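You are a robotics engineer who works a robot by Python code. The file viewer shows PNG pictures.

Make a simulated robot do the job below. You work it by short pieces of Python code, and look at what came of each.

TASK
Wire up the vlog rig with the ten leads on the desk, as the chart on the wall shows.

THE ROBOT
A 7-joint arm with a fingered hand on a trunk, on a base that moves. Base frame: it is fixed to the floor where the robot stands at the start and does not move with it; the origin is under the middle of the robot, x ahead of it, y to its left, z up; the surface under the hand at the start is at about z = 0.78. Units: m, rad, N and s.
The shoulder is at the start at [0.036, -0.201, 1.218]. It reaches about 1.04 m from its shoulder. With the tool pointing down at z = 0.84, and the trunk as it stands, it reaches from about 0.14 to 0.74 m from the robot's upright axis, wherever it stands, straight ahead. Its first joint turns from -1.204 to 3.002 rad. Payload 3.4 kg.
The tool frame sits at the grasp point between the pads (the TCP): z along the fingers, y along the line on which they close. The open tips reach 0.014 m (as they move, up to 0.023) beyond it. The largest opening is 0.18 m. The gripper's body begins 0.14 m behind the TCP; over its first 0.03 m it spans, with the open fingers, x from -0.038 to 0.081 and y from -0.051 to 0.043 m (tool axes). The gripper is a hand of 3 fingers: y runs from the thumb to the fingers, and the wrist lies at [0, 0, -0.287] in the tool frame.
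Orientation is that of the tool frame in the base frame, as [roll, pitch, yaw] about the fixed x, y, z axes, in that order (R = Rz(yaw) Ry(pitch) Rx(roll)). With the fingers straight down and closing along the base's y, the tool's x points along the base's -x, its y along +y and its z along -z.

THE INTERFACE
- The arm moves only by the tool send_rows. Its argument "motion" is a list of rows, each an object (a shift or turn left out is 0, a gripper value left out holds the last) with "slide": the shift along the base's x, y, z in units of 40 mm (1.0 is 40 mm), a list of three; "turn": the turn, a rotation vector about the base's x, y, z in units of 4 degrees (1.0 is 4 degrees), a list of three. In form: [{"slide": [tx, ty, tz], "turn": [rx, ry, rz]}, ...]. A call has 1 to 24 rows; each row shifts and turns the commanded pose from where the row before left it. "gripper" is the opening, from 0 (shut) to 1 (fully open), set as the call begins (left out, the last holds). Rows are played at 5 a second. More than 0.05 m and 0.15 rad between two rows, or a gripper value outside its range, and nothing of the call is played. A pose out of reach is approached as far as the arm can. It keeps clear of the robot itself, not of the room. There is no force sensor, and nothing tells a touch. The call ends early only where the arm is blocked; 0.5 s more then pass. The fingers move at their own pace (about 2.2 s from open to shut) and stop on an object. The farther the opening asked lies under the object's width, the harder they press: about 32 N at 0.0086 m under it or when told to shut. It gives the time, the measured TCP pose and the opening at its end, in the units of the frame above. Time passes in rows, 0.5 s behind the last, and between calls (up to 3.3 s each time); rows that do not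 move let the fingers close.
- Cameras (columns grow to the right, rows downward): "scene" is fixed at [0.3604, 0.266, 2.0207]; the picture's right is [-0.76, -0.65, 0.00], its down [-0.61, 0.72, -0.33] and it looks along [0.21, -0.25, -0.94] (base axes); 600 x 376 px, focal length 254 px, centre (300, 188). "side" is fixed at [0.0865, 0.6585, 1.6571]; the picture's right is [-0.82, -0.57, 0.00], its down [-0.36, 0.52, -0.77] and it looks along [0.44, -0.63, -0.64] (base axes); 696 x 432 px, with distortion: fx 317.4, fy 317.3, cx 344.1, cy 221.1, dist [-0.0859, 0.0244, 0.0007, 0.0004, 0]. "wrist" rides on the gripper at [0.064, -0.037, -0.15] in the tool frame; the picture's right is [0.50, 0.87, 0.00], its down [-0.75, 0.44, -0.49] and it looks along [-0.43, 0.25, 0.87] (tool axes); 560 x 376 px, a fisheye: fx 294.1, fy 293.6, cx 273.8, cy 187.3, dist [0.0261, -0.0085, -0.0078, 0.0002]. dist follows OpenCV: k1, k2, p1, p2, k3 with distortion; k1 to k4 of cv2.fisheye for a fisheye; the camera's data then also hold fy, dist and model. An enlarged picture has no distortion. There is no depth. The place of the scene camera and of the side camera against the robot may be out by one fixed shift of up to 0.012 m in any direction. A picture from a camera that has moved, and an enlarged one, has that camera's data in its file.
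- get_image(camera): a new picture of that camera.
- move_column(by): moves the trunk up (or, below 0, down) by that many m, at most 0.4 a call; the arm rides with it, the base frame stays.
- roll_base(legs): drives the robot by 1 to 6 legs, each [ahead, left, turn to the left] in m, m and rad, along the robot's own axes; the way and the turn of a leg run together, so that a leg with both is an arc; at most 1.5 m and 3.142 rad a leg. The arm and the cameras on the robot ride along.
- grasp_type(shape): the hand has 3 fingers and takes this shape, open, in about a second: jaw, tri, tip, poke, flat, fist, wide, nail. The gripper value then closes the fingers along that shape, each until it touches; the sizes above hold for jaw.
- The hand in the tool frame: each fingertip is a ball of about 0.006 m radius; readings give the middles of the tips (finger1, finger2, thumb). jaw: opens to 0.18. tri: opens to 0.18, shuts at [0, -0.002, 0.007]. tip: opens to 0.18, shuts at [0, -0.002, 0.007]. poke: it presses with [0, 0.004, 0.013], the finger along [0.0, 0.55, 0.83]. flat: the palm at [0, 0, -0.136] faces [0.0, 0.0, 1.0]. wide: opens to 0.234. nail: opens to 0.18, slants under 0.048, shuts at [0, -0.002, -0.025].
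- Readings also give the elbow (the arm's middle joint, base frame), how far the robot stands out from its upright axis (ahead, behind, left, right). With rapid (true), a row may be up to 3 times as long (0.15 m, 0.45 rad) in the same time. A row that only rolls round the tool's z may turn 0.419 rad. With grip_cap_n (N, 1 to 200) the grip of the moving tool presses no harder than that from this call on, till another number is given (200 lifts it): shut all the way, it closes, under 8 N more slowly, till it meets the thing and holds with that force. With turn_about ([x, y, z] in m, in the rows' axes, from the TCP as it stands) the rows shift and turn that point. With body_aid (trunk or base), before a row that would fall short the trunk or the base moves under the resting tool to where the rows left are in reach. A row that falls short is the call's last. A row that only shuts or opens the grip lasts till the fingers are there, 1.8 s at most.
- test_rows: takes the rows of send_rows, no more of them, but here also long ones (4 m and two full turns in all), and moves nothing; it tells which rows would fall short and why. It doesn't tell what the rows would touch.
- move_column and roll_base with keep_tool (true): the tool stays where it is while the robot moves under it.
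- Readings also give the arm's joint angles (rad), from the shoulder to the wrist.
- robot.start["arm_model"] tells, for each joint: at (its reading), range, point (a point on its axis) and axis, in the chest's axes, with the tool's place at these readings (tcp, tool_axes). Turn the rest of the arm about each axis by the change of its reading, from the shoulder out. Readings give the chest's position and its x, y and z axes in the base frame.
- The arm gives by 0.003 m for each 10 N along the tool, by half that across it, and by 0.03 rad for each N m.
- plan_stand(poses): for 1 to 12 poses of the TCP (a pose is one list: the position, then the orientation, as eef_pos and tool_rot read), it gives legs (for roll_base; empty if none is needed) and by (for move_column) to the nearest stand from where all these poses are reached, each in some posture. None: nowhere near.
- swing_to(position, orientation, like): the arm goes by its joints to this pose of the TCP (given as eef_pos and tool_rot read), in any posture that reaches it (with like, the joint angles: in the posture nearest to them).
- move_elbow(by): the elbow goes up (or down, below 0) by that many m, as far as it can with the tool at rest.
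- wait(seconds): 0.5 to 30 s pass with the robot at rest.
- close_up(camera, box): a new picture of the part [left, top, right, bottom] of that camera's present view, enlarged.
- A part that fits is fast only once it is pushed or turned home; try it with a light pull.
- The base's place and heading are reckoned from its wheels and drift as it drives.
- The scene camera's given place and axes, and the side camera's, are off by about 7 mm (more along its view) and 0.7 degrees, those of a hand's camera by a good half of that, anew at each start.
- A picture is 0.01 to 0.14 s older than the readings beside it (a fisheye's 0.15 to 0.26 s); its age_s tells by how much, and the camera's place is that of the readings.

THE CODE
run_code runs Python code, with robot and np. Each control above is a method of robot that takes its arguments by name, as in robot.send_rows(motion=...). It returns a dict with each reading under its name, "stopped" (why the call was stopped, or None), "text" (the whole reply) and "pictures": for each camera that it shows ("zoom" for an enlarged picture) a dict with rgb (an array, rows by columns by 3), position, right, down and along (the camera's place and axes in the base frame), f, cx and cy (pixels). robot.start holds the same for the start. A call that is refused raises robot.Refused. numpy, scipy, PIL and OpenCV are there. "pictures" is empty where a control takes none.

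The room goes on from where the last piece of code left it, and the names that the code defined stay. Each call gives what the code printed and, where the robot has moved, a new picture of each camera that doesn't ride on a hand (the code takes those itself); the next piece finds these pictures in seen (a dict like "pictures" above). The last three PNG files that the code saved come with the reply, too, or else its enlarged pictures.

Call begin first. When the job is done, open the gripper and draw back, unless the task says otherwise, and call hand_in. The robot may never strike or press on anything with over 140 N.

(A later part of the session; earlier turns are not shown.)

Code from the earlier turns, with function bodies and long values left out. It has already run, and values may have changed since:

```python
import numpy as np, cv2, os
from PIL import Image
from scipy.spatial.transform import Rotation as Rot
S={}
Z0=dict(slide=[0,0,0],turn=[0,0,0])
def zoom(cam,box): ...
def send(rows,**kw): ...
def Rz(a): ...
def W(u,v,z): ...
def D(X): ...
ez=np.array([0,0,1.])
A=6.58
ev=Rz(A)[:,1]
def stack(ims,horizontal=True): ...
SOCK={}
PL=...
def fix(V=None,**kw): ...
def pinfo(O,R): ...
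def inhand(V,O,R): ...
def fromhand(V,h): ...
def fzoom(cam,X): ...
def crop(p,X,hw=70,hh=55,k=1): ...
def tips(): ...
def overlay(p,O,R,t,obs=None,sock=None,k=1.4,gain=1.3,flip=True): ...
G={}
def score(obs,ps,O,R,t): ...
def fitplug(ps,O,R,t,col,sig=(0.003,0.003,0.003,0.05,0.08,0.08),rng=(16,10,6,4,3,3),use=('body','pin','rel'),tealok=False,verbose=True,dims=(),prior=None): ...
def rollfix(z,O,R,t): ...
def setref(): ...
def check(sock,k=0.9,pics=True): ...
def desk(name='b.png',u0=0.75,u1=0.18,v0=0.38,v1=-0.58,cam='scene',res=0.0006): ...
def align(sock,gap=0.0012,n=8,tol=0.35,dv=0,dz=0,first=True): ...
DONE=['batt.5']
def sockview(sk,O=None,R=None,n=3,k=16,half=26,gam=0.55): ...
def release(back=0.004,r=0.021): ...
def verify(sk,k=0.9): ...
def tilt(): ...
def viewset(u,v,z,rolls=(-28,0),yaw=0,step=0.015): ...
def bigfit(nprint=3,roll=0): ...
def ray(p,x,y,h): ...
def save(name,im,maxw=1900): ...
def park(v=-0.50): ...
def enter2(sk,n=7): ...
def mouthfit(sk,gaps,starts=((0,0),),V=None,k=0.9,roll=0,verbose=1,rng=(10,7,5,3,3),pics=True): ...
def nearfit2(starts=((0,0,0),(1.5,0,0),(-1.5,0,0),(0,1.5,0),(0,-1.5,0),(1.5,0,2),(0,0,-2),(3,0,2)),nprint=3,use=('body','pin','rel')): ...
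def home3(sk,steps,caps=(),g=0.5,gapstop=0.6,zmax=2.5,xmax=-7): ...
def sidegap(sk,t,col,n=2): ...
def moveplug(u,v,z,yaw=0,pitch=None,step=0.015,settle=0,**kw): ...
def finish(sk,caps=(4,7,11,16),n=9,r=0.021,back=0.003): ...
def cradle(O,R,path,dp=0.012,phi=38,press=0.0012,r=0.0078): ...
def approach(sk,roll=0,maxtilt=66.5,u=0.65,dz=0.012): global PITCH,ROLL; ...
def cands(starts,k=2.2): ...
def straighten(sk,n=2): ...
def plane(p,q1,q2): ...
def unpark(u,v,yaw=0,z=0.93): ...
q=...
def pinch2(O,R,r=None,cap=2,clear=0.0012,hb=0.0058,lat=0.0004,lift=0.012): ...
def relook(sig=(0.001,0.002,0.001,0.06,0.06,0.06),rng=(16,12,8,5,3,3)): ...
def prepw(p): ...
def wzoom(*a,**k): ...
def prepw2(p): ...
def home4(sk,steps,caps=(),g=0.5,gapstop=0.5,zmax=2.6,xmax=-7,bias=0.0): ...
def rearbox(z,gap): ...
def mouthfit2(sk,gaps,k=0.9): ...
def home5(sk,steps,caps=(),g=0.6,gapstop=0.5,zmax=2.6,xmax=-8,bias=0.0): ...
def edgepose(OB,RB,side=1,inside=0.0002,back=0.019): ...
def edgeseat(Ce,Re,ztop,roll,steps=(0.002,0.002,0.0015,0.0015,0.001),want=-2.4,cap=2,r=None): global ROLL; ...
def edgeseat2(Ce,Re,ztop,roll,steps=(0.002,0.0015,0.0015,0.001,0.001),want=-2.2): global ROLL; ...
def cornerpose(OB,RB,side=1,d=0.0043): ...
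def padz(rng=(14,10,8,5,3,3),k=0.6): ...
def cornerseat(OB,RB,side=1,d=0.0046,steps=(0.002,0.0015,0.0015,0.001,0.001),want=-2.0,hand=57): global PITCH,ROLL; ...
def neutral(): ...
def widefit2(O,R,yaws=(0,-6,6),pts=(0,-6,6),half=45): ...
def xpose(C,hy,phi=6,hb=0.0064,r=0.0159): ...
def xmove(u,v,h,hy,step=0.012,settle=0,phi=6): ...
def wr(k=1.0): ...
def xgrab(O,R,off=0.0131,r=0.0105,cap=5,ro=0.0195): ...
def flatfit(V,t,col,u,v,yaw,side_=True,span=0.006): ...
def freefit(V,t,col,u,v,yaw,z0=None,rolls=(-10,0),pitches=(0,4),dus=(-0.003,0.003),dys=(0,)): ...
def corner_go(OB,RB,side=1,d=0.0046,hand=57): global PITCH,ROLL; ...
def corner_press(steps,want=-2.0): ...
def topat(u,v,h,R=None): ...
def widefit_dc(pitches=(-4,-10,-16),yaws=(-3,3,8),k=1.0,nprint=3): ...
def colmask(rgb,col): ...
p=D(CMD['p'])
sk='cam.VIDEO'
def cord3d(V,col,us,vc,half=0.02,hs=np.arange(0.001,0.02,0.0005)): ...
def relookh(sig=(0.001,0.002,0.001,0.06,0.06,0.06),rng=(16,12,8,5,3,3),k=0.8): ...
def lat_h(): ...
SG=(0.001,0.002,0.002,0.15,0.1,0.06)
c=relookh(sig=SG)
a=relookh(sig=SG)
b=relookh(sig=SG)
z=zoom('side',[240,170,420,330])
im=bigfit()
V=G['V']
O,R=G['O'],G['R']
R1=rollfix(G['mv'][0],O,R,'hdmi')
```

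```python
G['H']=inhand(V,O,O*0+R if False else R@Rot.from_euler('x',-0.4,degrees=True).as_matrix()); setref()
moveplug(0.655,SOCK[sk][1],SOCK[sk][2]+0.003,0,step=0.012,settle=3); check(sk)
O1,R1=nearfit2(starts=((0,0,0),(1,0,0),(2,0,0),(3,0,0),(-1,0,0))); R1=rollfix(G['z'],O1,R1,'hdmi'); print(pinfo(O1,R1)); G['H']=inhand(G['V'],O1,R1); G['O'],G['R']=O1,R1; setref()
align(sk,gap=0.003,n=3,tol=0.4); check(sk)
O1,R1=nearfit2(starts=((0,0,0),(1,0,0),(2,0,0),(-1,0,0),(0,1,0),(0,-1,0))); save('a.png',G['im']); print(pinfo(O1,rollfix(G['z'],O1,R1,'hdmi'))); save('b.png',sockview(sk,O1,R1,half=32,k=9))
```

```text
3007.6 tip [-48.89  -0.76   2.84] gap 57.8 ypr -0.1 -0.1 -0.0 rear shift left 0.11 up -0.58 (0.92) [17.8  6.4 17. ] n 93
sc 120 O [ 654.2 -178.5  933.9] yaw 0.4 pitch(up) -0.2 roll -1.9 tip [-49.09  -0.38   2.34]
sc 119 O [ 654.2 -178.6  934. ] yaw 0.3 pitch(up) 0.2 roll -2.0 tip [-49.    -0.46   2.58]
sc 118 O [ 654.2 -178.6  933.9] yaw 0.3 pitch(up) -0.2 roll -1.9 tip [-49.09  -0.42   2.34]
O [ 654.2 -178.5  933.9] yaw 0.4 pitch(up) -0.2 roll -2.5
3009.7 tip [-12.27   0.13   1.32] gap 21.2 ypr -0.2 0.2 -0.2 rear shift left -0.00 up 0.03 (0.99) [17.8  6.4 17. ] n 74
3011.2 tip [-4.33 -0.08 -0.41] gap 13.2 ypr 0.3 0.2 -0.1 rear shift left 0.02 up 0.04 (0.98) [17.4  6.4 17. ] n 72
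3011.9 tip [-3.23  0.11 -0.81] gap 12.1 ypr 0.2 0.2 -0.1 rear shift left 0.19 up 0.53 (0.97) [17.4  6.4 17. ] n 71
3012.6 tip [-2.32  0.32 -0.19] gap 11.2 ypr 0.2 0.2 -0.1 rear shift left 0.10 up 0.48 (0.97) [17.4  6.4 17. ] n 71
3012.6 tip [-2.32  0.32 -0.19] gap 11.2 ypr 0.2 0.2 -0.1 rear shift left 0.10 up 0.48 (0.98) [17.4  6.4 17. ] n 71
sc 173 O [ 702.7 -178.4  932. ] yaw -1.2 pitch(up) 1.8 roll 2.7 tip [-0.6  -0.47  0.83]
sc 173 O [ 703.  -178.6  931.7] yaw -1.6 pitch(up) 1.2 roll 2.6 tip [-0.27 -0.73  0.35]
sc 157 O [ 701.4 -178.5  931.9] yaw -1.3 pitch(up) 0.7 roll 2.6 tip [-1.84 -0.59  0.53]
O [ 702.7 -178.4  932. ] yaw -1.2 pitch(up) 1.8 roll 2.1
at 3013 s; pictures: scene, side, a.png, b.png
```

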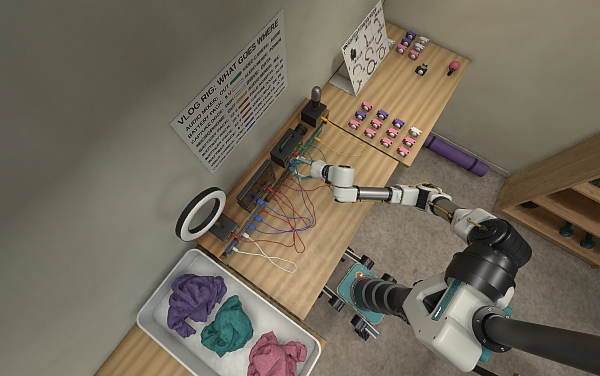

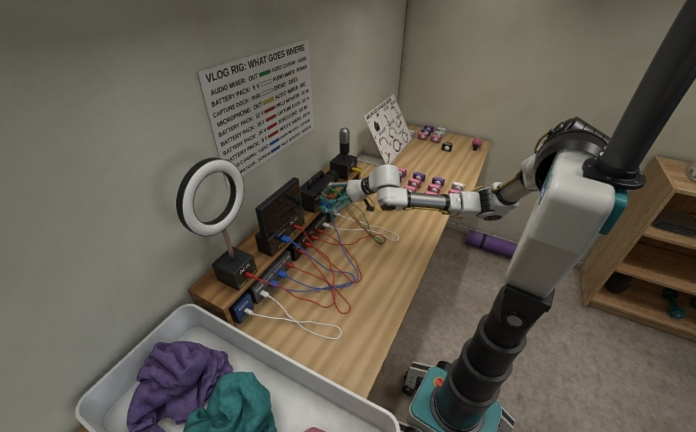

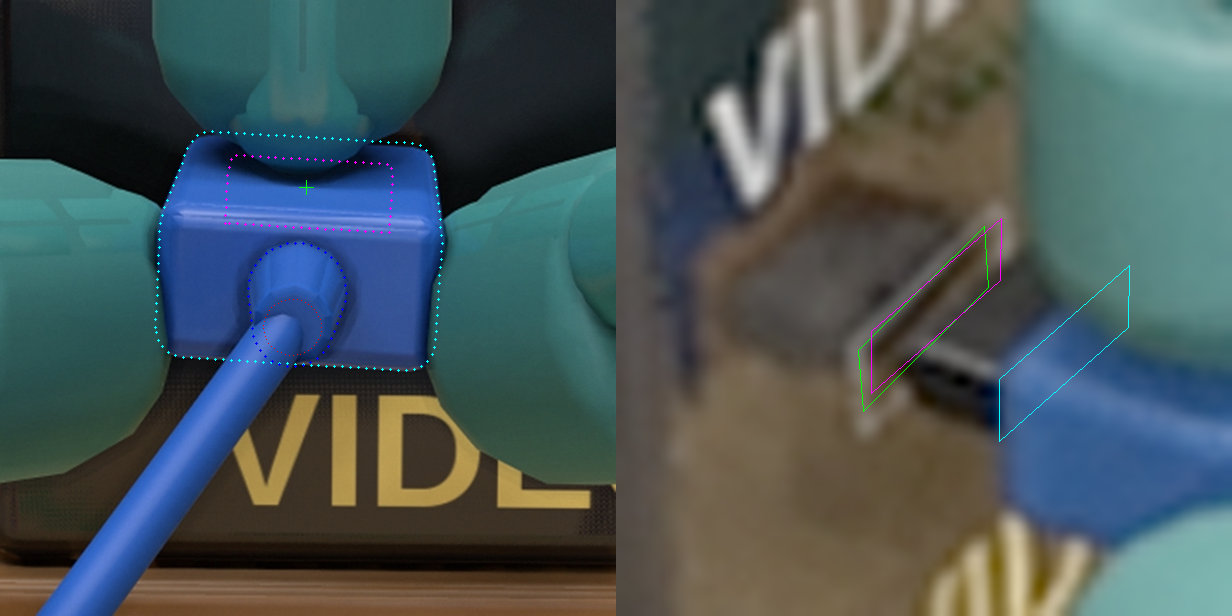

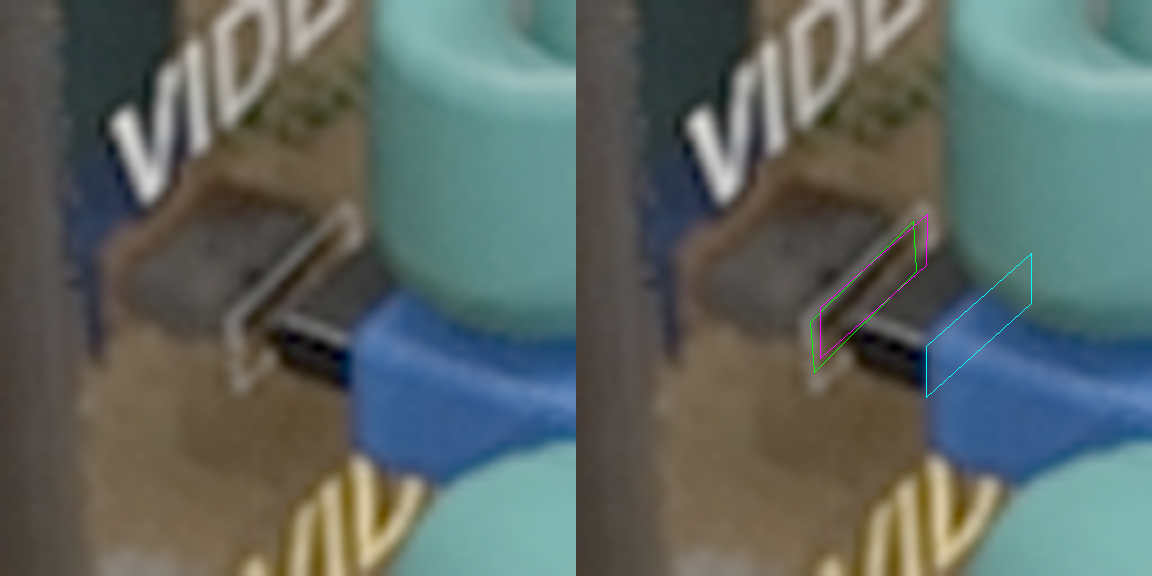

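```python
def hsample(sigx=0.0003,sidev=False,rng=(10,7,5,3,3)):
    V=fix(maxt=3); O,R=fromhand(V,G['H']); z=wzoom(V,O-R[:,0]*0.02,33); ps=[z]; res=[]; P_=O-R[:,0]*0.021
    for dp_ in (0,1.5,-1.5):
        R_=R@Rot.from_euler('y',-dp_,degrees=True).as_matrix()
        try:
            O1,R1,obs=fitplug(ps,P_+R_[:,0]*0.021,R_,'hdmi','blue',sig=(sigx,0.0015,0.0015,0.06,0.04,0.04),rng=rng,verbose=False); res.append((score(obs,ps,O1,R1,'hdmi'),O1,R1))
        except Exception: pass
    res.sort(key=lambda a:-a[0]); sc,O1,R1=res[0]; R2=rollfix(z,O1,R1,'hdmi'); G['V'],G['z']=V,z
    print('%.1f sc %d'%(S['t'],sc),pinfo(O1,R1),'rf',pinfo(O1,R2)[-9:],'tip',((D(O1+R1[:,0]*PL['hdmi']['lp'])-SOCK[sk])*1000).round(2),tips(),[round(float(np.degrees(np.arcsin(r[2,0]))),1) for s,o,r in res])
    return O1,R1,R2,overlay(z,O1,R1,'hdmi',k=0.8,gain=1.6)
ims=[]
for i in range(4):
    O1,R1,R2,im=hsample(); ims.append(im)
    if i<3: send([Z0]*3)
save('a.png',stack(ims))
```

```text
3012.6 sc 62 O [ 701.  -178.4  932. ] yaw -1.1 pitch(up) 0.6 roll 2.7 rf  roll 2.1 tip [-2.3 -0.5  0.6] [17.4  6.4 17. ] [0.6, 0.7, 0.7]
3013.3 sc 56 O [ 701.  -178.4  932. ] yaw -1.1 pitch(up) 0.7 roll 2.7 rf  roll 2.1 tip [-2.21 -0.46  0.66] [17.4  6.4 17. ] [0.7, 0.7, 0.7]
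3014.0 sc 60 O [ 701.  -178.5  932. ] yaw -1.2 pitch(up) 0.7 roll 2.7 rf  roll 2.1 tip [-2.24 -0.55  0.64] [17.4  6.4 17. ] [0.7, 0.7, 0.7]
3014.7 sc 60 O [ 701.  -178.   931.5] yaw 0.4 pitch(up) 0.6 roll 0.9 rf  roll 0.4 tip [-2.26  0.2   0.09] [17.5  6.4 17. ] [0.6, 0.6, 0.6]
at 3015 s; pictures: scene, side, a.png
```

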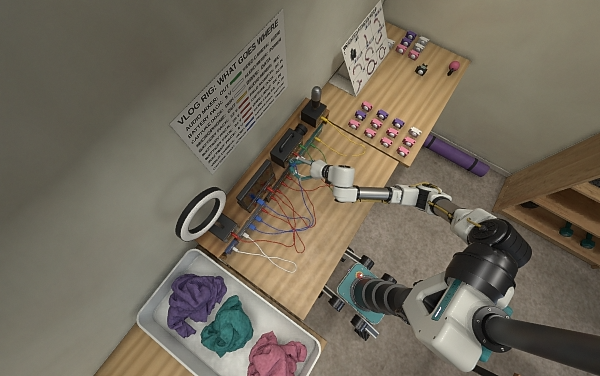

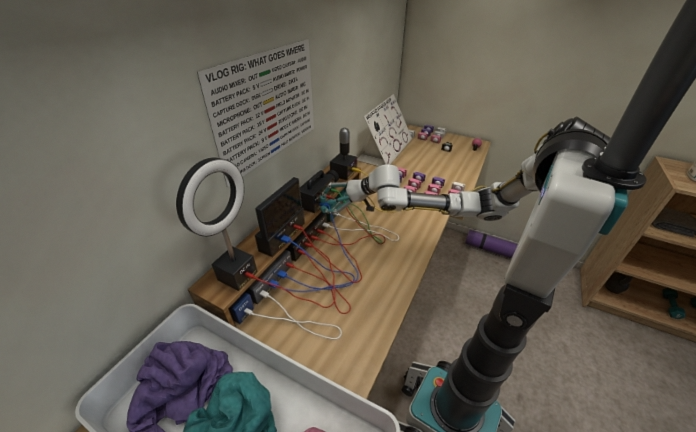

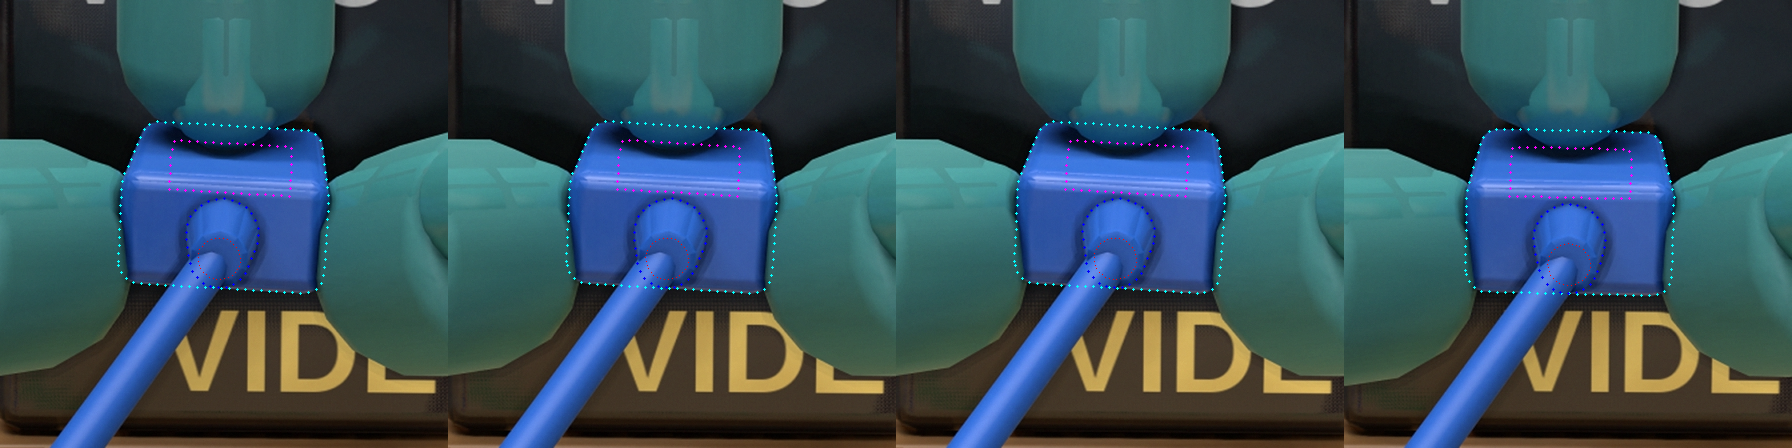

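```python
V=G['V']; Om=O1+ev*(-0.0002)+ez*0.00025; Rm=Rz(A-0.4)@Rot.from_euler('yx',[-0.6,1.3],degrees=True).as_matrix()
G['H']=inhand(V,Om,Rm); G['O'],G['R']=Om,Rm; setref()
moveplug(0.7005,SOCK[sk][1],SOCK[sk][2],0,step=0.002,settle=3); O1,R1,R2,im=hsample(); check(sk,pics=False)
im=enter2(sk); save('a.png',im); im=mouthfit(sk,(5,6,7,8)); save('b.png',im)
```

```text
Traceback (most recent call last):
  File "code488", line 2, in hsample
    V=fix(maxt=3); O,R=fromhand(V,G['H']); z=wzoom(V,O-R[:,0]*0.02,33); ps=[z]; res=[]; P_=O-R[:,0]*0.021
  File "code31", line 3, in fix
    V=localize(V,**kw)
  File "code21", line 16, in localize
    V=V or newview(); hp=26
           ~~~~~~~^^
  File "code21", line 10, in newview
    w=pic('wrist'); V=dict(w=w,T=[],p=np.array(S['eef_pos']),R=Rm(S['tool_rot']))
                                                               ~~^^^^^^^^^^^^^^^
TypeError: 'numpy.ndarray' object is not callable
at 3016 s; pictures: scene, side, 13064_zoom.png
```

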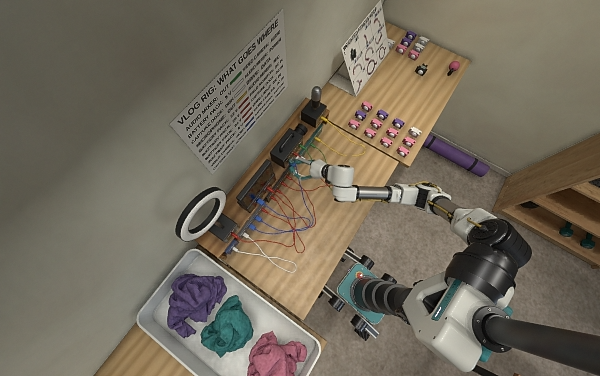

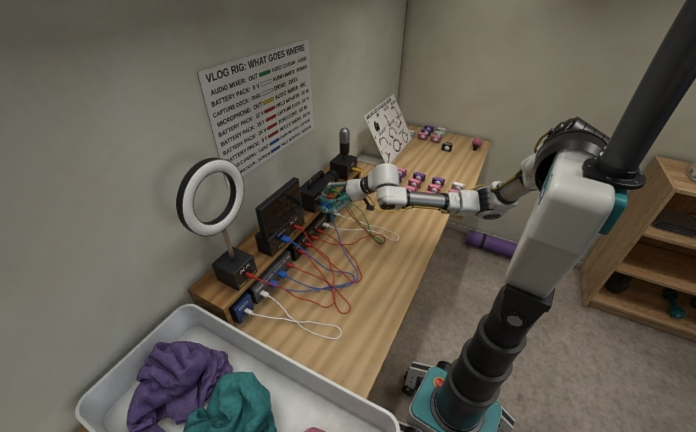

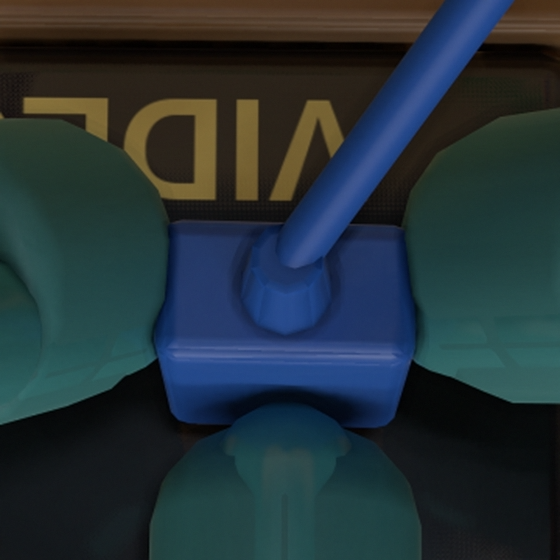

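```python
def Rm(rpy): return Rot.from_euler('xyz',rpy).as_matrix()
O1,R1,R2,im=hsample(); print(G['V']['n']); check(sk,pics=False)
if G['V']['n']>30:
    im=enter2(sk); save('a.png',im); im=mouthfit(sk,(5,6,7,8)); save('b.png',im)
```

```text
3015.7 sc 78 O [ 700.7 -177.7  931.7] yaw 0.8 pitch(up) -0.0 roll -0.0 rf roll -0.7 tip [-2.57  0.54  0.26] [17.5  6.4 17. ] [-0.0, -0.0, -0.0]
59
3015.7 tip [-2.57  0.21  0.55] gap 11.5 ypr 0.0 -0.0 0.4 rear shift left -0.02 up -0.03 (0.99) [17.5  6.4 17. ] n 69
3016.3 tip [-2.19 -0.21 -0.21] gap 11.1 ypr -0.1 -0.3 0.4 rear shift left -0.02 up -0.05 (0.99) [17.5  6.4 17. ] n 71
   SIDE gap 11.1 (moved 0.0, z -0.0) ncc 1.00
3017.2 tip [-2.02 -0.41 -0.62] gap 10.9 ypr -0.1 -0.3 0.4 rear shift left 0.00 up 0.03 (0.99) [17.5  6.4 17. ] n 69
   SIDE gap 10.7 (moved 0.4, z -0.4) ncc 0.99
3018.1 tip [-0.68 -0.22 -0.12] gap 9.6 ypr -0.1 -0.3 0.4 rear shift left -0.01 up 0.08 (0.99) [17.5  6.4 17. ] n 72
   SIDE gap 9.4 (moved 1.6, z 0.2) ncc 0.99
3019.0 tip [ 0.14 -0.07 -0.46] gap 8.8 ypr -0.1 -0.3 0.4 rear shift left -0.00 up -0.10 (0.99) [16.9  6.4 17. ] n 72
   SIDE gap 8.5 (moved 2.5, z -0.3) ncc 0.98
3019.9 tip [0.79 0.22 0.06] gap 8.1 ypr -0.1 -0.4 0.4 rear shift left 0.06 up 0.16 (0.99) [16.9  6.4 17. ] n 72
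   SIDE gap 8.2 (moved 2.9, z 0.4) ncc 0.99
3020.8 tip [1.64 0.03 0.7 ] gap 7.3 ypr -0.1 -0.4 0.4 rear shift left -0.02 up 0.20 (0.99) [16.9  6.4 17. ] n 70
   SIDE gap 7.5 (moved 3.6, z 1.5) ncc 0.92
3021.7 tip [ 2.34 -0.16 -0.15] gap 6.6 ypr -0.1 -0.4 0.4 rear shift left -0.09 up -0.09 (0.99) [17.5  6.4 17. ] n 69
   SIDE gap 7.2 (moved 3.9, z 0.0) ncc 0.95
  blocked
balls in plug frame [[-21.7, 16.1, -1.3], [-14.3, 0.8, 12.2], [-20.8, -14.3, -0.4]]
3021.7 MOUTH sc 132 gap 7.3 .5] yaw 0.7 pitch(up) 0.1 roll 0.8 rear [-0.34 -0.05] pads x -20.5 z -1.3 -0.2 top x -13.5
at 3022 s; pictures: scene, side, a.png, b.png
```

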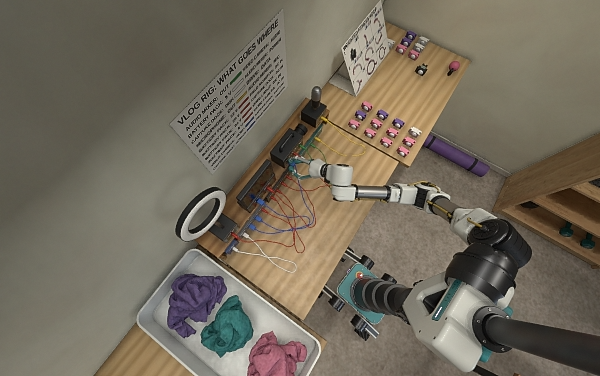

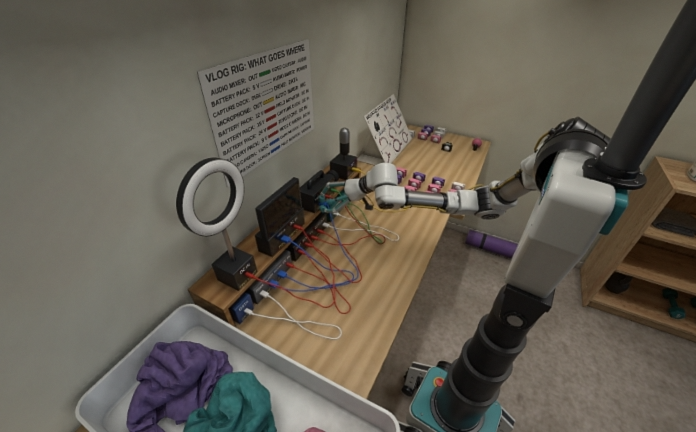

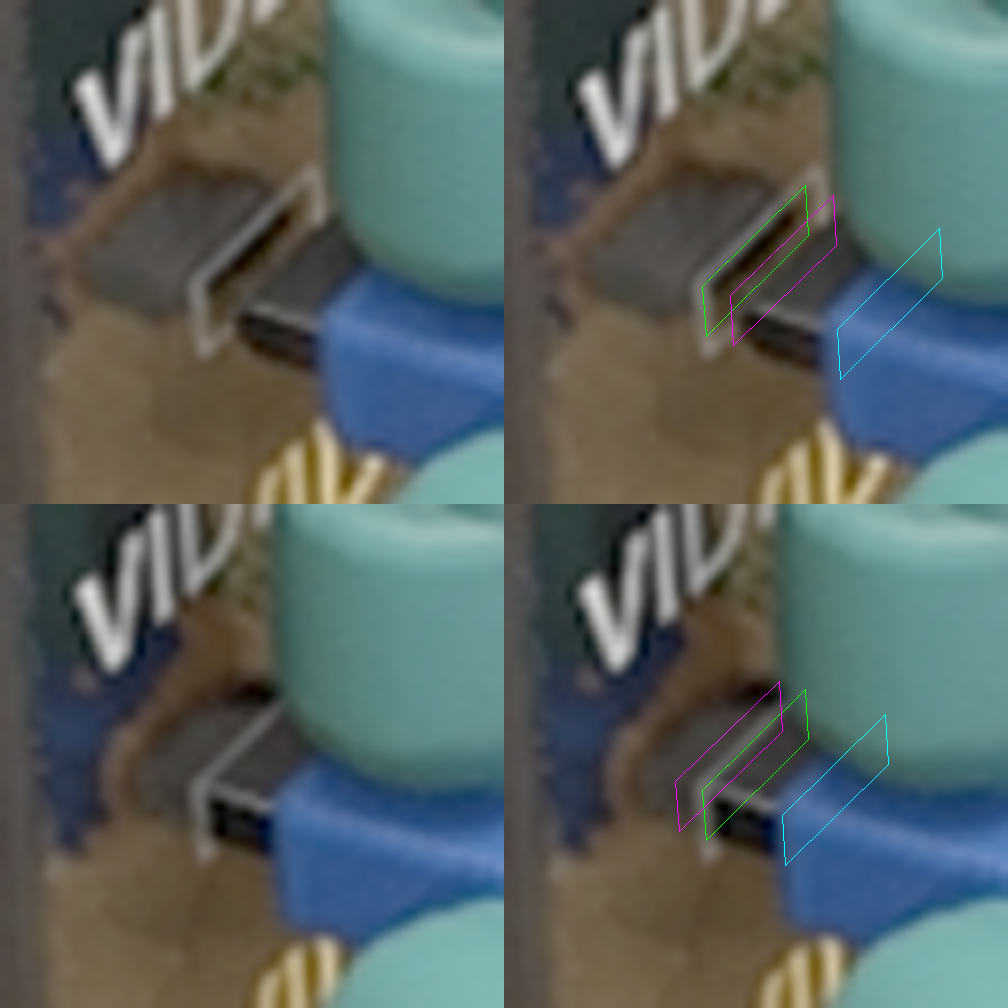

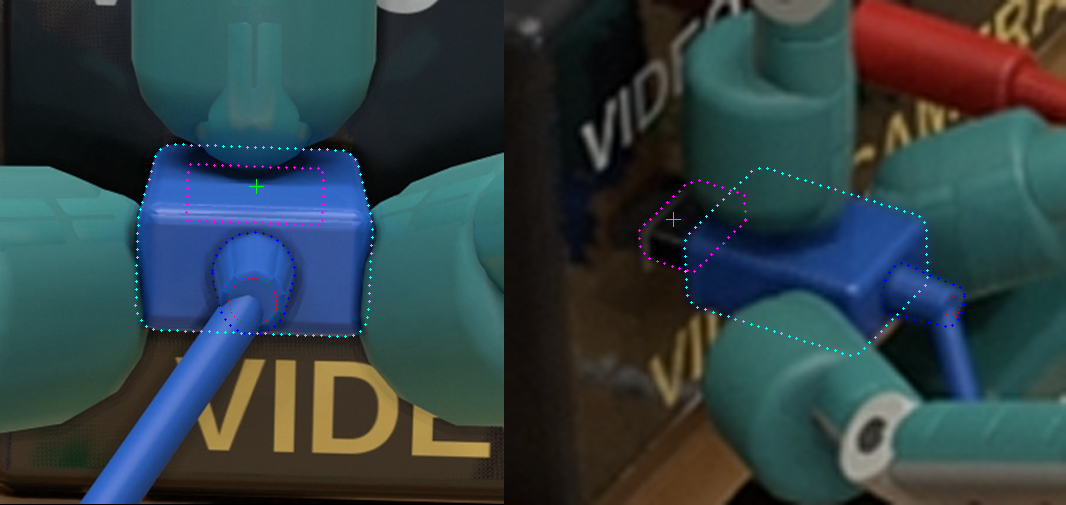

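```python
im=home3(sk,[0.001,0.0015,0.0015],caps=(7,)); save('a.png',im); print(G['gap'],tips())
```

```text
3022.4 MOUTH sc 109 gap 7.1 5] yaw 0.9 pitch(up) -0.0 roll 1.1 rear [-0.44  0.01] pads x -20.4 z -1.1 -0.2 top x -15.7
3023.3 MOUTH sc 110 gap 6.7 5] yaw 0.2 pitch(up) -0.8 roll 1.3 rear [-0.09  0.42] pads x -20.4 z -1.1 -0.1 top x -15.9
3024.2 MOUTH sc 115 gap 6.6 .5] yaw 0.7 pitch(up) 0.8 roll 1.2 rear [-0.34 -0.39] pads x -19.9 z -1.0 -0.1 top x -15.1
3025.1 MOUTH sc 108 gap 5.8 .5] yaw 0.2 pitch(up) 0.3 roll 1.1 rear [-0.09 -0.15] pads x -20.6 z -0.6 -0.1 top x -16.2
5.822274373902481 [15.8  4.2 17. ]
at 3025 s; pictures: scene, side, a.png
```

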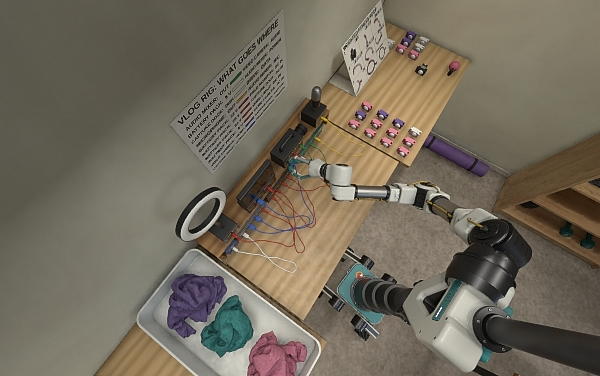

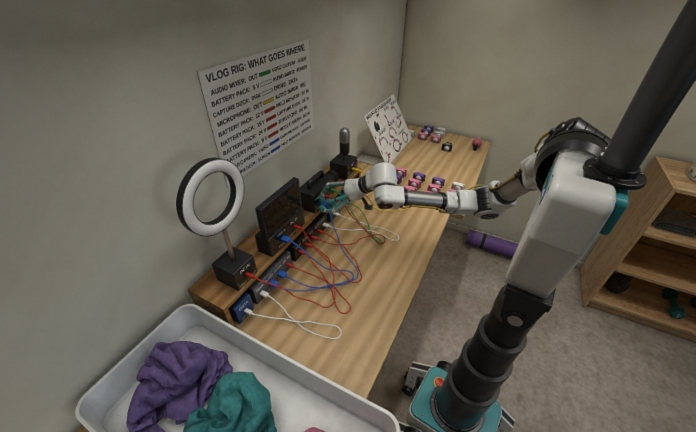

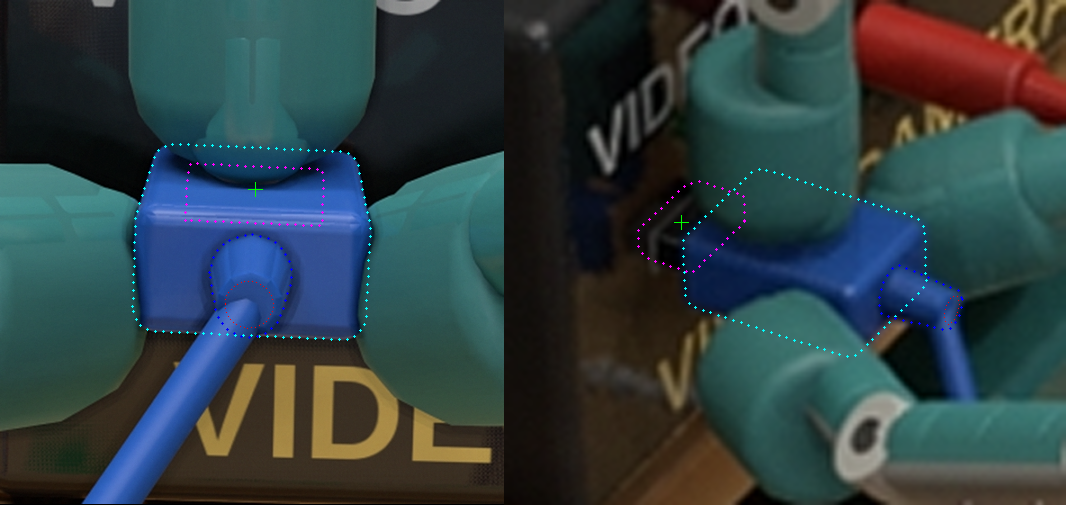

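```python
im=home3(sk,[0.0015]+[0.002]*7,caps=(10,14)); save('a.png',im); print(G['gap'],tips())
```

```text
3026.5 MOUTH sc 99 gap 5.7  yaw -0.4 pitch(up) -0.1 roll -0.6 rear [0.19 0.04] pads x -20.4 z 0.7 0.2 top x -16.2
3027.4 MOUTH sc 101 gap 5.1 ] yaw 0.2 pitch(up) -1.3 roll -0.6 rear [-0.08  0.63] pads x -20.3 z 0.8 0.3 top x -17.1
3028.7 MOUTH sc 109 gap 4.3 ] yaw 0.1 pitch(up) -0.4 roll -0.9 rear [-0.05  0.2 ] pads x -20.0 z 1.1 0.4 top x -16.9
3029.8 MOUTH sc 84 gap 0.6  yaw -0.1 pitch(up) -0.5 roll -0.9 rear [0.08 0.24] pads x -20.6 z 1.1 0.4 top x -16.6
3031.5 MOUTH sc 80 gap -0.1  yaw -0.4 pitch(up) -0.4 roll -0.9 rear [0.21 0.22] pads x -20.0 z 1.1 0.4 top x -16.0
-0.07324718013823617 [16.   2.1 15.5]
at 3031 s; pictures: scene, side, a.png
```

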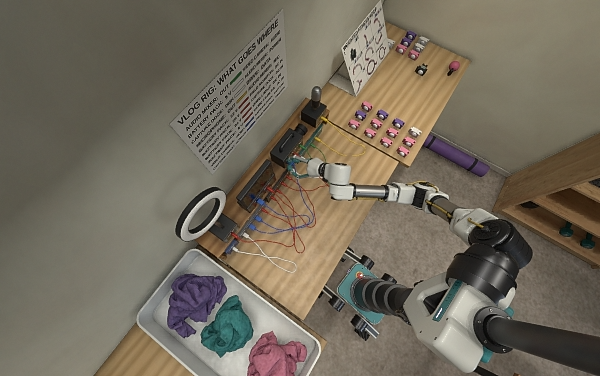

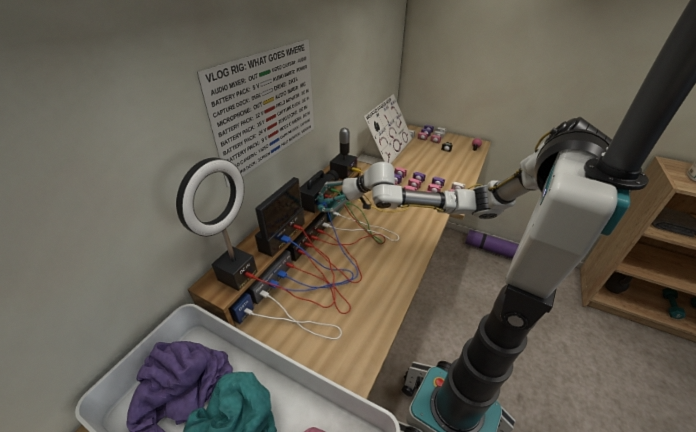

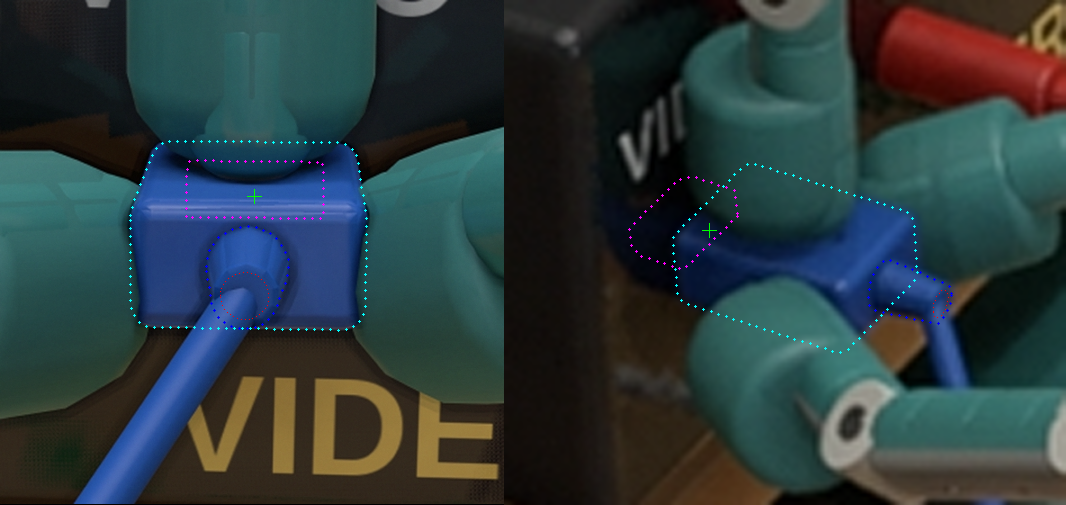

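```python
home3(sk,[0.001]); release(back=0.004,r=0.0218); im2=verify(sk); save('a.png',stack([im2,wr(1.3)]))
```

```text
3033.0 MOUTH sc 83 gap -0.1  yaw -0.4 pitch(up) -0.5 roll -0.9 rear [0.22 0.24] pads x -19.8 z 0.9 0.2 top x -17.0
VERIFY sc 379 O [ 711.8 -177.9  931.5] yaw 0.0 pitch(up) 0.0 roll -0.1 gap 0.3 [(368, np.float64(0.3)), (359, np.float64(0.3))]
at 3039 s; pictures: scene, side, a.png
```

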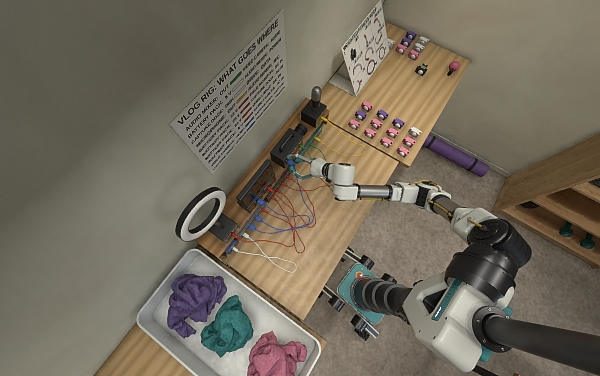

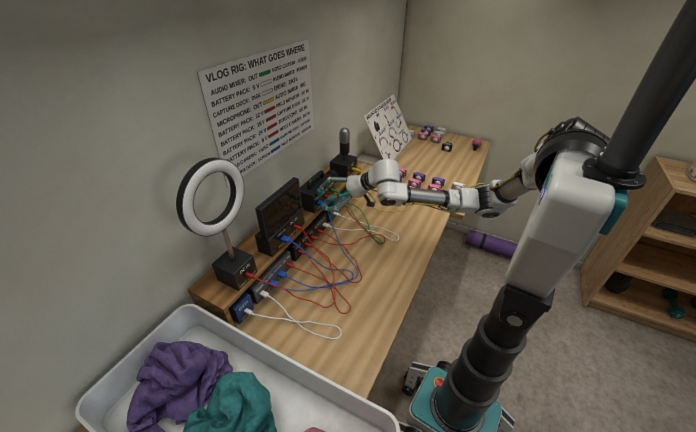

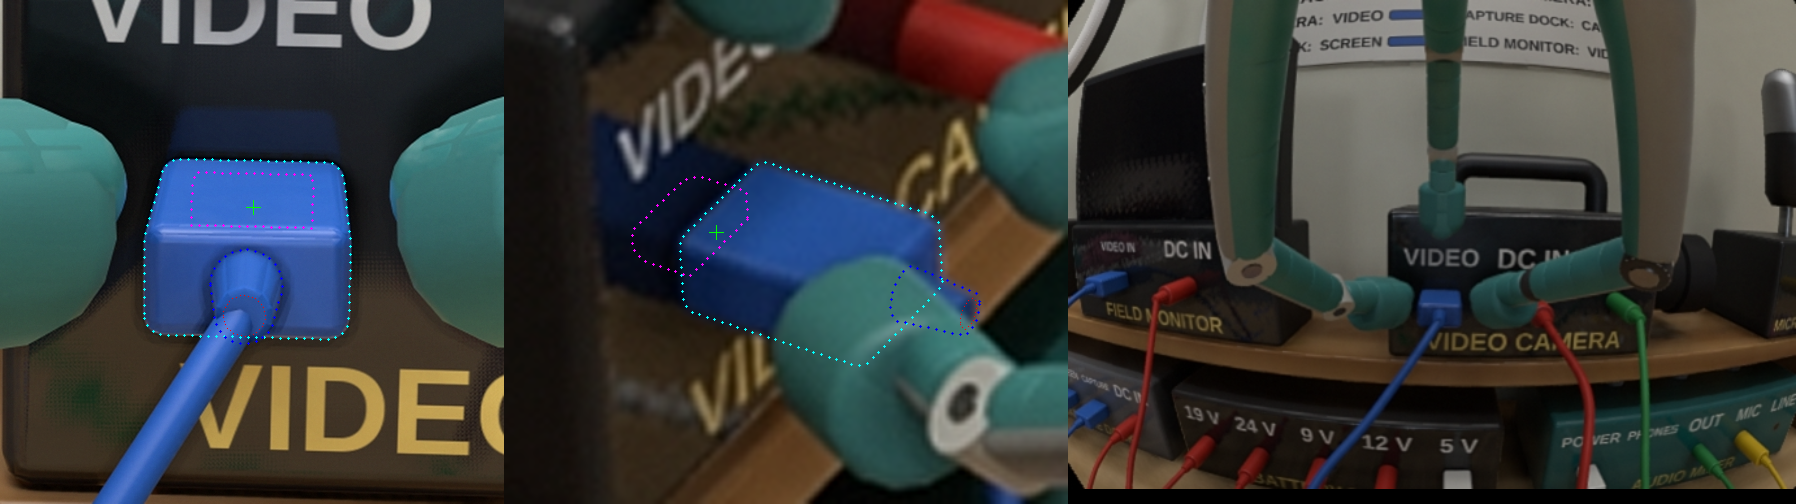

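```python
DONE.append('cam.VIDEO'); ROLL=0; PITCH=0
park(-0.48)
print(len(DONE), DONE)
desk('b.png',v1=-0.45,res=0.0005)
```

```text
20 ['batt.5', 'mixer.POWER', 'mixer.MIC', 'mic.OUT', 'batt.12', 'mixer.OUT', 'cam.AUDIO', 'dock.DC', 'dock.SCREEN', 'dock.CAPTURE', 'batt.19', 'batt.9', 'batt.24', 'mon.VIDEO', 'dock.DISK', 'drive.DATA', 'mon.DC', 'ring.DC', 'cam.DC', 'cam.VIDEO']
at 3045 s; pictures: scene, side, b.png
```

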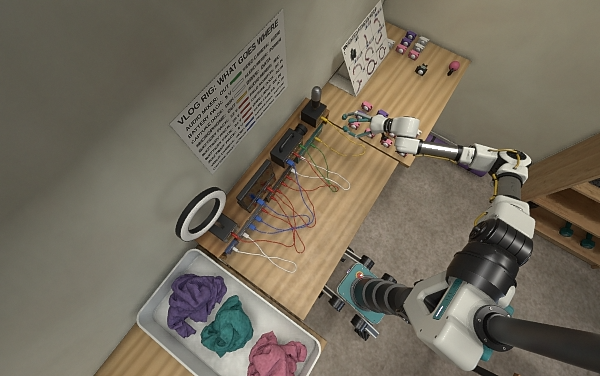

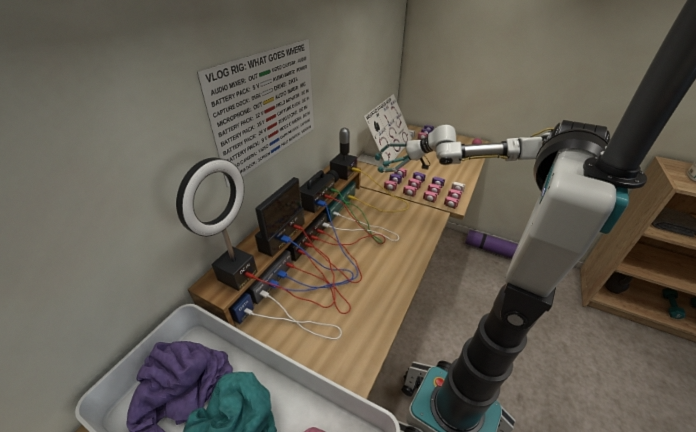

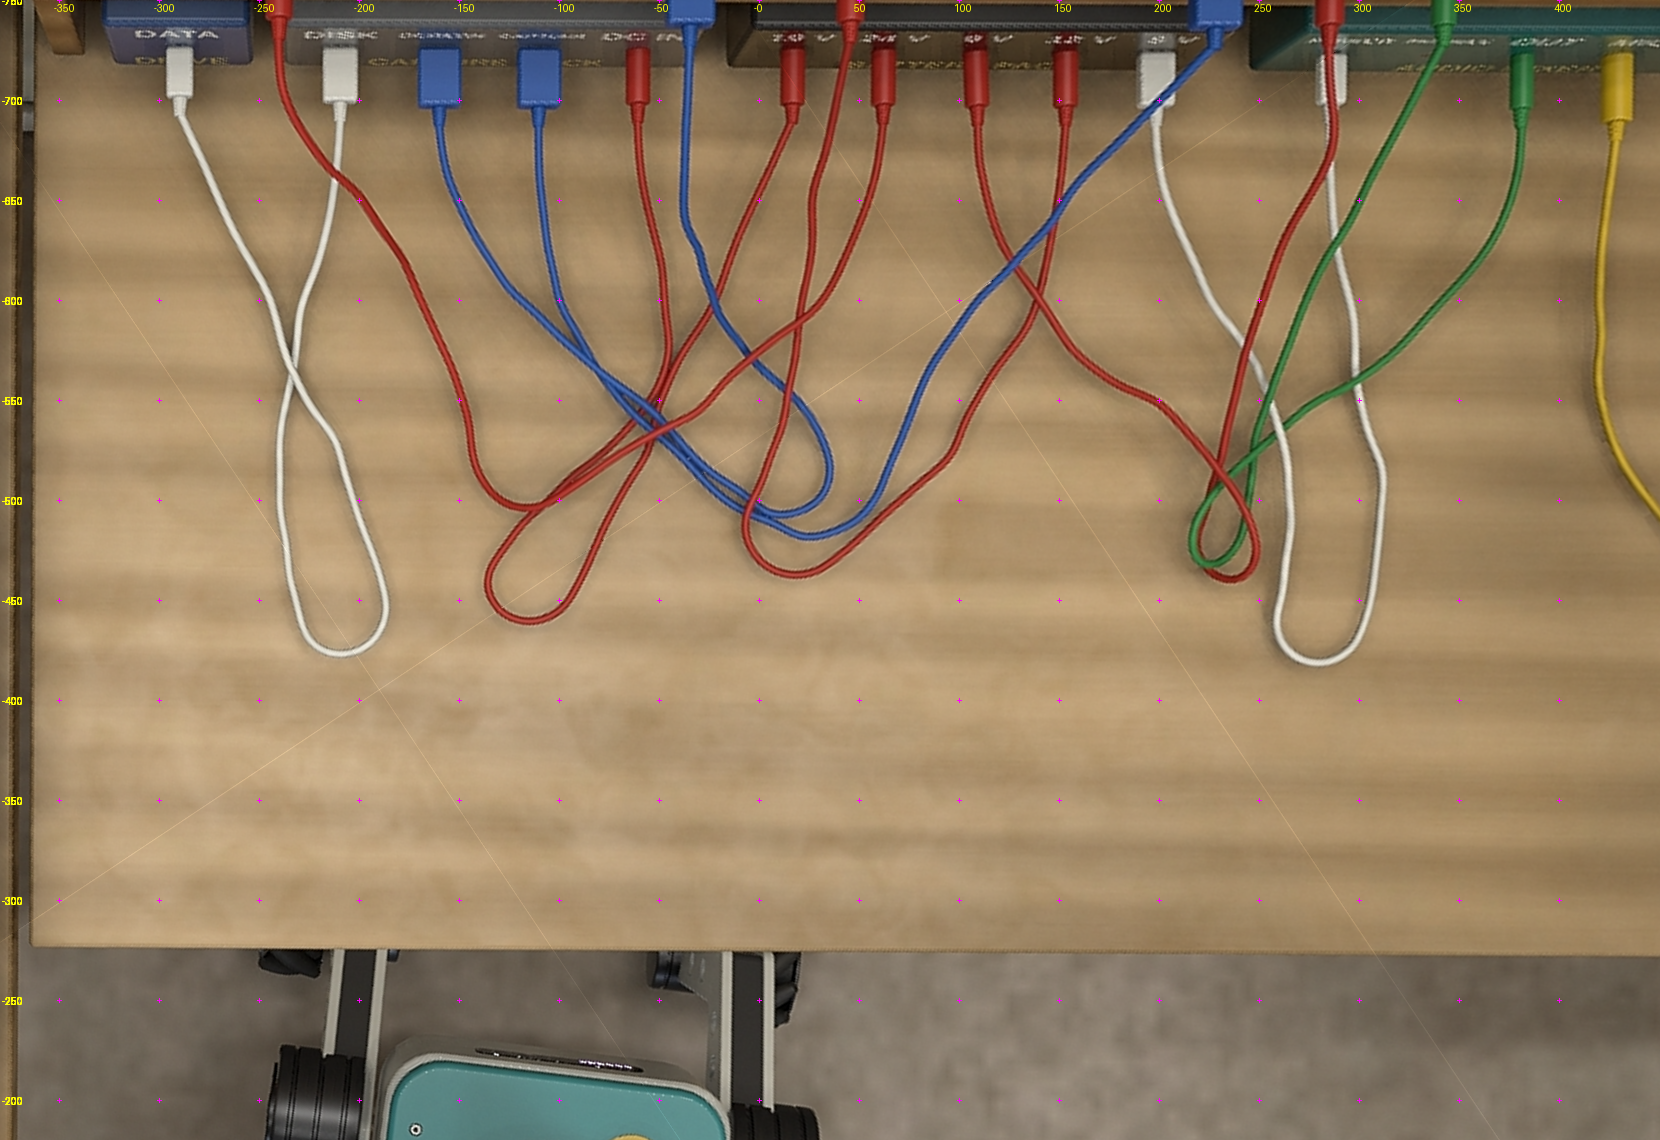

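```python
import inspect
L=[('batt.19','dc','red'),('batt.24','dc','red'),('batt.9','dc','red'),('batt.12','dc','red'),('dock.DC','dc','red'),('ring.DC','dc','red'),('mon.DC','dc','red'),('cam.DC','dc','red'),
('dock.SCREEN','hdmi','blue'),('dock.CAPTURE','hdmi','blue'),('mon.VIDEO','hdmi','blue'),('cam.VIDEO','hdmi','blue'),
('mixer.OUT','j35','green'),('cam.AUDIO','j35','green'),('mixer.MIC','j63','yellow'),('mic.OUT','j63','yellow'),('batt.5','usba','white'),('dock.DISK','usba','white'),('mixer.POWER','usbc','white'),('drive.DATA','usbc','white')]
IM={}
for sk,t,c in L:
    try:
        IM[sk]=sidegap(sk,t,c)
    except Exception as e:
        print(sk,'ERR',e)
print({k:np.array(v).shape for k,v in IM.items()})
```

```text
batt.19 [(156, 0.09), (156, 0.1), (148, 0.07), (148, 0.06)]
batt.24 [(187, -0.14), (186, -0.13), (186, -0.11), (180, -0.07)]
batt.9 [(150, 0.46), (149, 0.37), (147, 0.44), (146, 0.42)]
batt.12 [(181, 0.09), (173, 0.11), (173, 0.12), (171, 0.17)]
dock.DC [(212, -0.37), (212, -0.36), (212, -0.32), (211, -0.36)]
ring.DC [(159, -0.39), (157, -0.42), (144, -0.35), (93, 2.95)]
mon.DC [(178, -0.09), (175, -0.07), (175, -0.08), (170, -0.03)]
cam.DC [(169, 0.25), (166, 0.22), (161, 0.16), (154, 0.05)]
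dock.SCREEN [(286, 0.2), (279, 0.18), (276, 0.16), (267, 0.2)]
dock.CAPTURE [(270, 0.06), (270, 0.02), (263, 0.03), (263, 0.05)]
mon.VIDEO [(432, 0.33), (428, 0.33), (428, 0.32), (420, 0.34)]
cam.VIDEO [(302, 0.26), (302, 0.25), (298, 0.27), (294, 0.26)]
mixer.OUT [(60, 2.42), (59, 0.67), (55, 0.09), (54, 0.52)]
cam.AUDIO [(198, 0.33), (186, 0.49), (179, 0.28), (175, 0.27)]
mixer.MIC [(321, 0.21), (320, 0.21), (317, 0.26), (313, 0.2)]
mic.OUT [(255, -0.1), (255, -0.12), (252, -0.09), (251, -0.11)]
batt.5 [(212, 0.28), (211, 0.24), (204, 0.22), (200, 0.23)]
dock.DISK [(264, 0.15), (260, 0.16), (245, 0.09), (244, 0.14)]
mixer.POWER [(112, 0.45), (108, 0.42), (107, 0.35), (104, 0.38)]
drive.DATA [(216, 0.44), (212, 0.45), (208, 0.48), (201, 0.46)]
{'batt.19': (420, 470, 3), 'batt.24': (420, 470, 3), 'batt.9': (420, 470, 3), 'batt.12': (420, 470, 3), 'dock.DC': (420, 470, 3), 'ring.DC': (420, 470, 3), 'mon.DC': (420, 470, 3), 'cam.DC': (420, 470, 3), 'dock.SCREEN': (420, 470, 3), 'dock.CAPTURE': (420, 470, 3), 'mon.VIDEO': (420, 470, 3), 'cam.VIDEO': (420, 470, 3), 'mixer.OUT': (420, 470, 3), 'cam.AUDIO': (420, 470, 3), 'mixer.MIC': (420, 470, 3), 'mic.OUT': (420, 470, 3), 'batt.5': (420, 470, 3), 'dock.DISK': (420, 470, 3), 'mixer.POWER': (420, 470, 3), 'drive.DATA': (420, 470, 3)}
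at 3045 s; pictures: 13299_zoom.png, 13300_zoom.png, 13301_zoom.png
```

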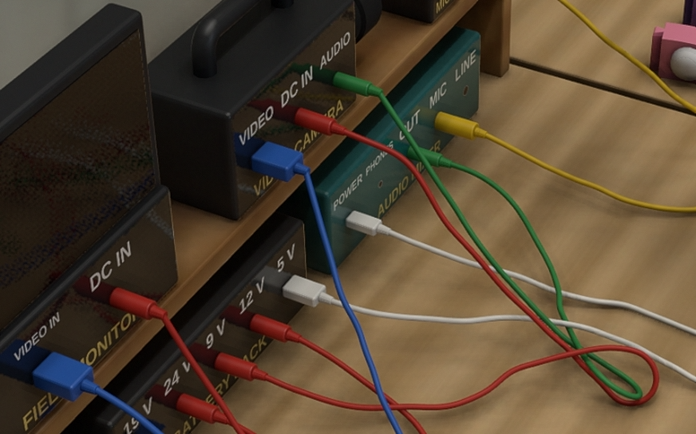

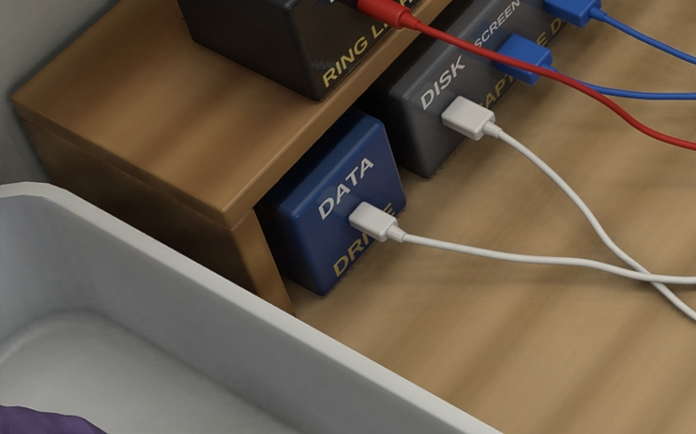

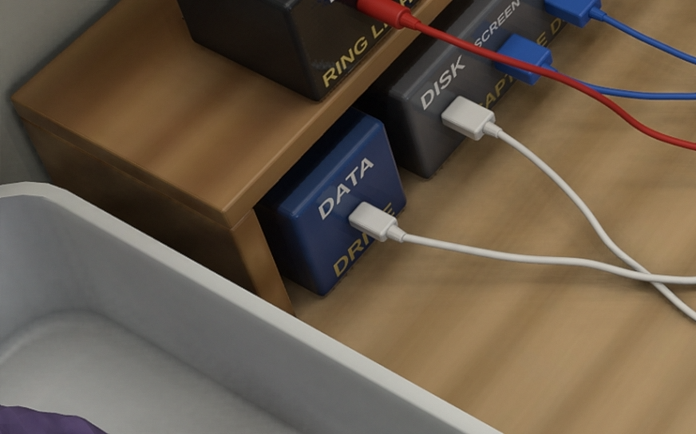

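```python
ks=[l[0] for l in L]
def grid(keys,n=4):
    ims=[]
    for k in keys:
        im=IM[k].copy(); cv2.putText(im,k,(5,20),cv2.FONT_HERSHEY_SIMPLEX,0.7,(255,255,0),2); ims.append(im)
    while len(ims)%n: ims.append(np.zeros_like(ims[0]))
    return np.vstack([np.hstack(ims[i:i+n]) for i in range(0,len(ims),n)])
save('a.png',grid(ks[:12]))
save('b.png',grid(ks[12:]))
M=W(*SOCK['mixer.OUT'])
p=fzoom('scene',M)
q=crop(p,M,140,100)
save('c.png',cv2.resize(q['rgb'],None,fx=5,fy=5,interpolation=cv2.INTER_CUBIC))
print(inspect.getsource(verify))
```

```text
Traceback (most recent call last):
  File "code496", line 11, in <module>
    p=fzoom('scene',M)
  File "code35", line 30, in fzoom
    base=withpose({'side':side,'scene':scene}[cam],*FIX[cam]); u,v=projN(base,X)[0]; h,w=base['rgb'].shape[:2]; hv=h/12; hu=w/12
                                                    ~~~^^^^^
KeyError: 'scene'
at 3045 s; pictures: a.png, b.png
```

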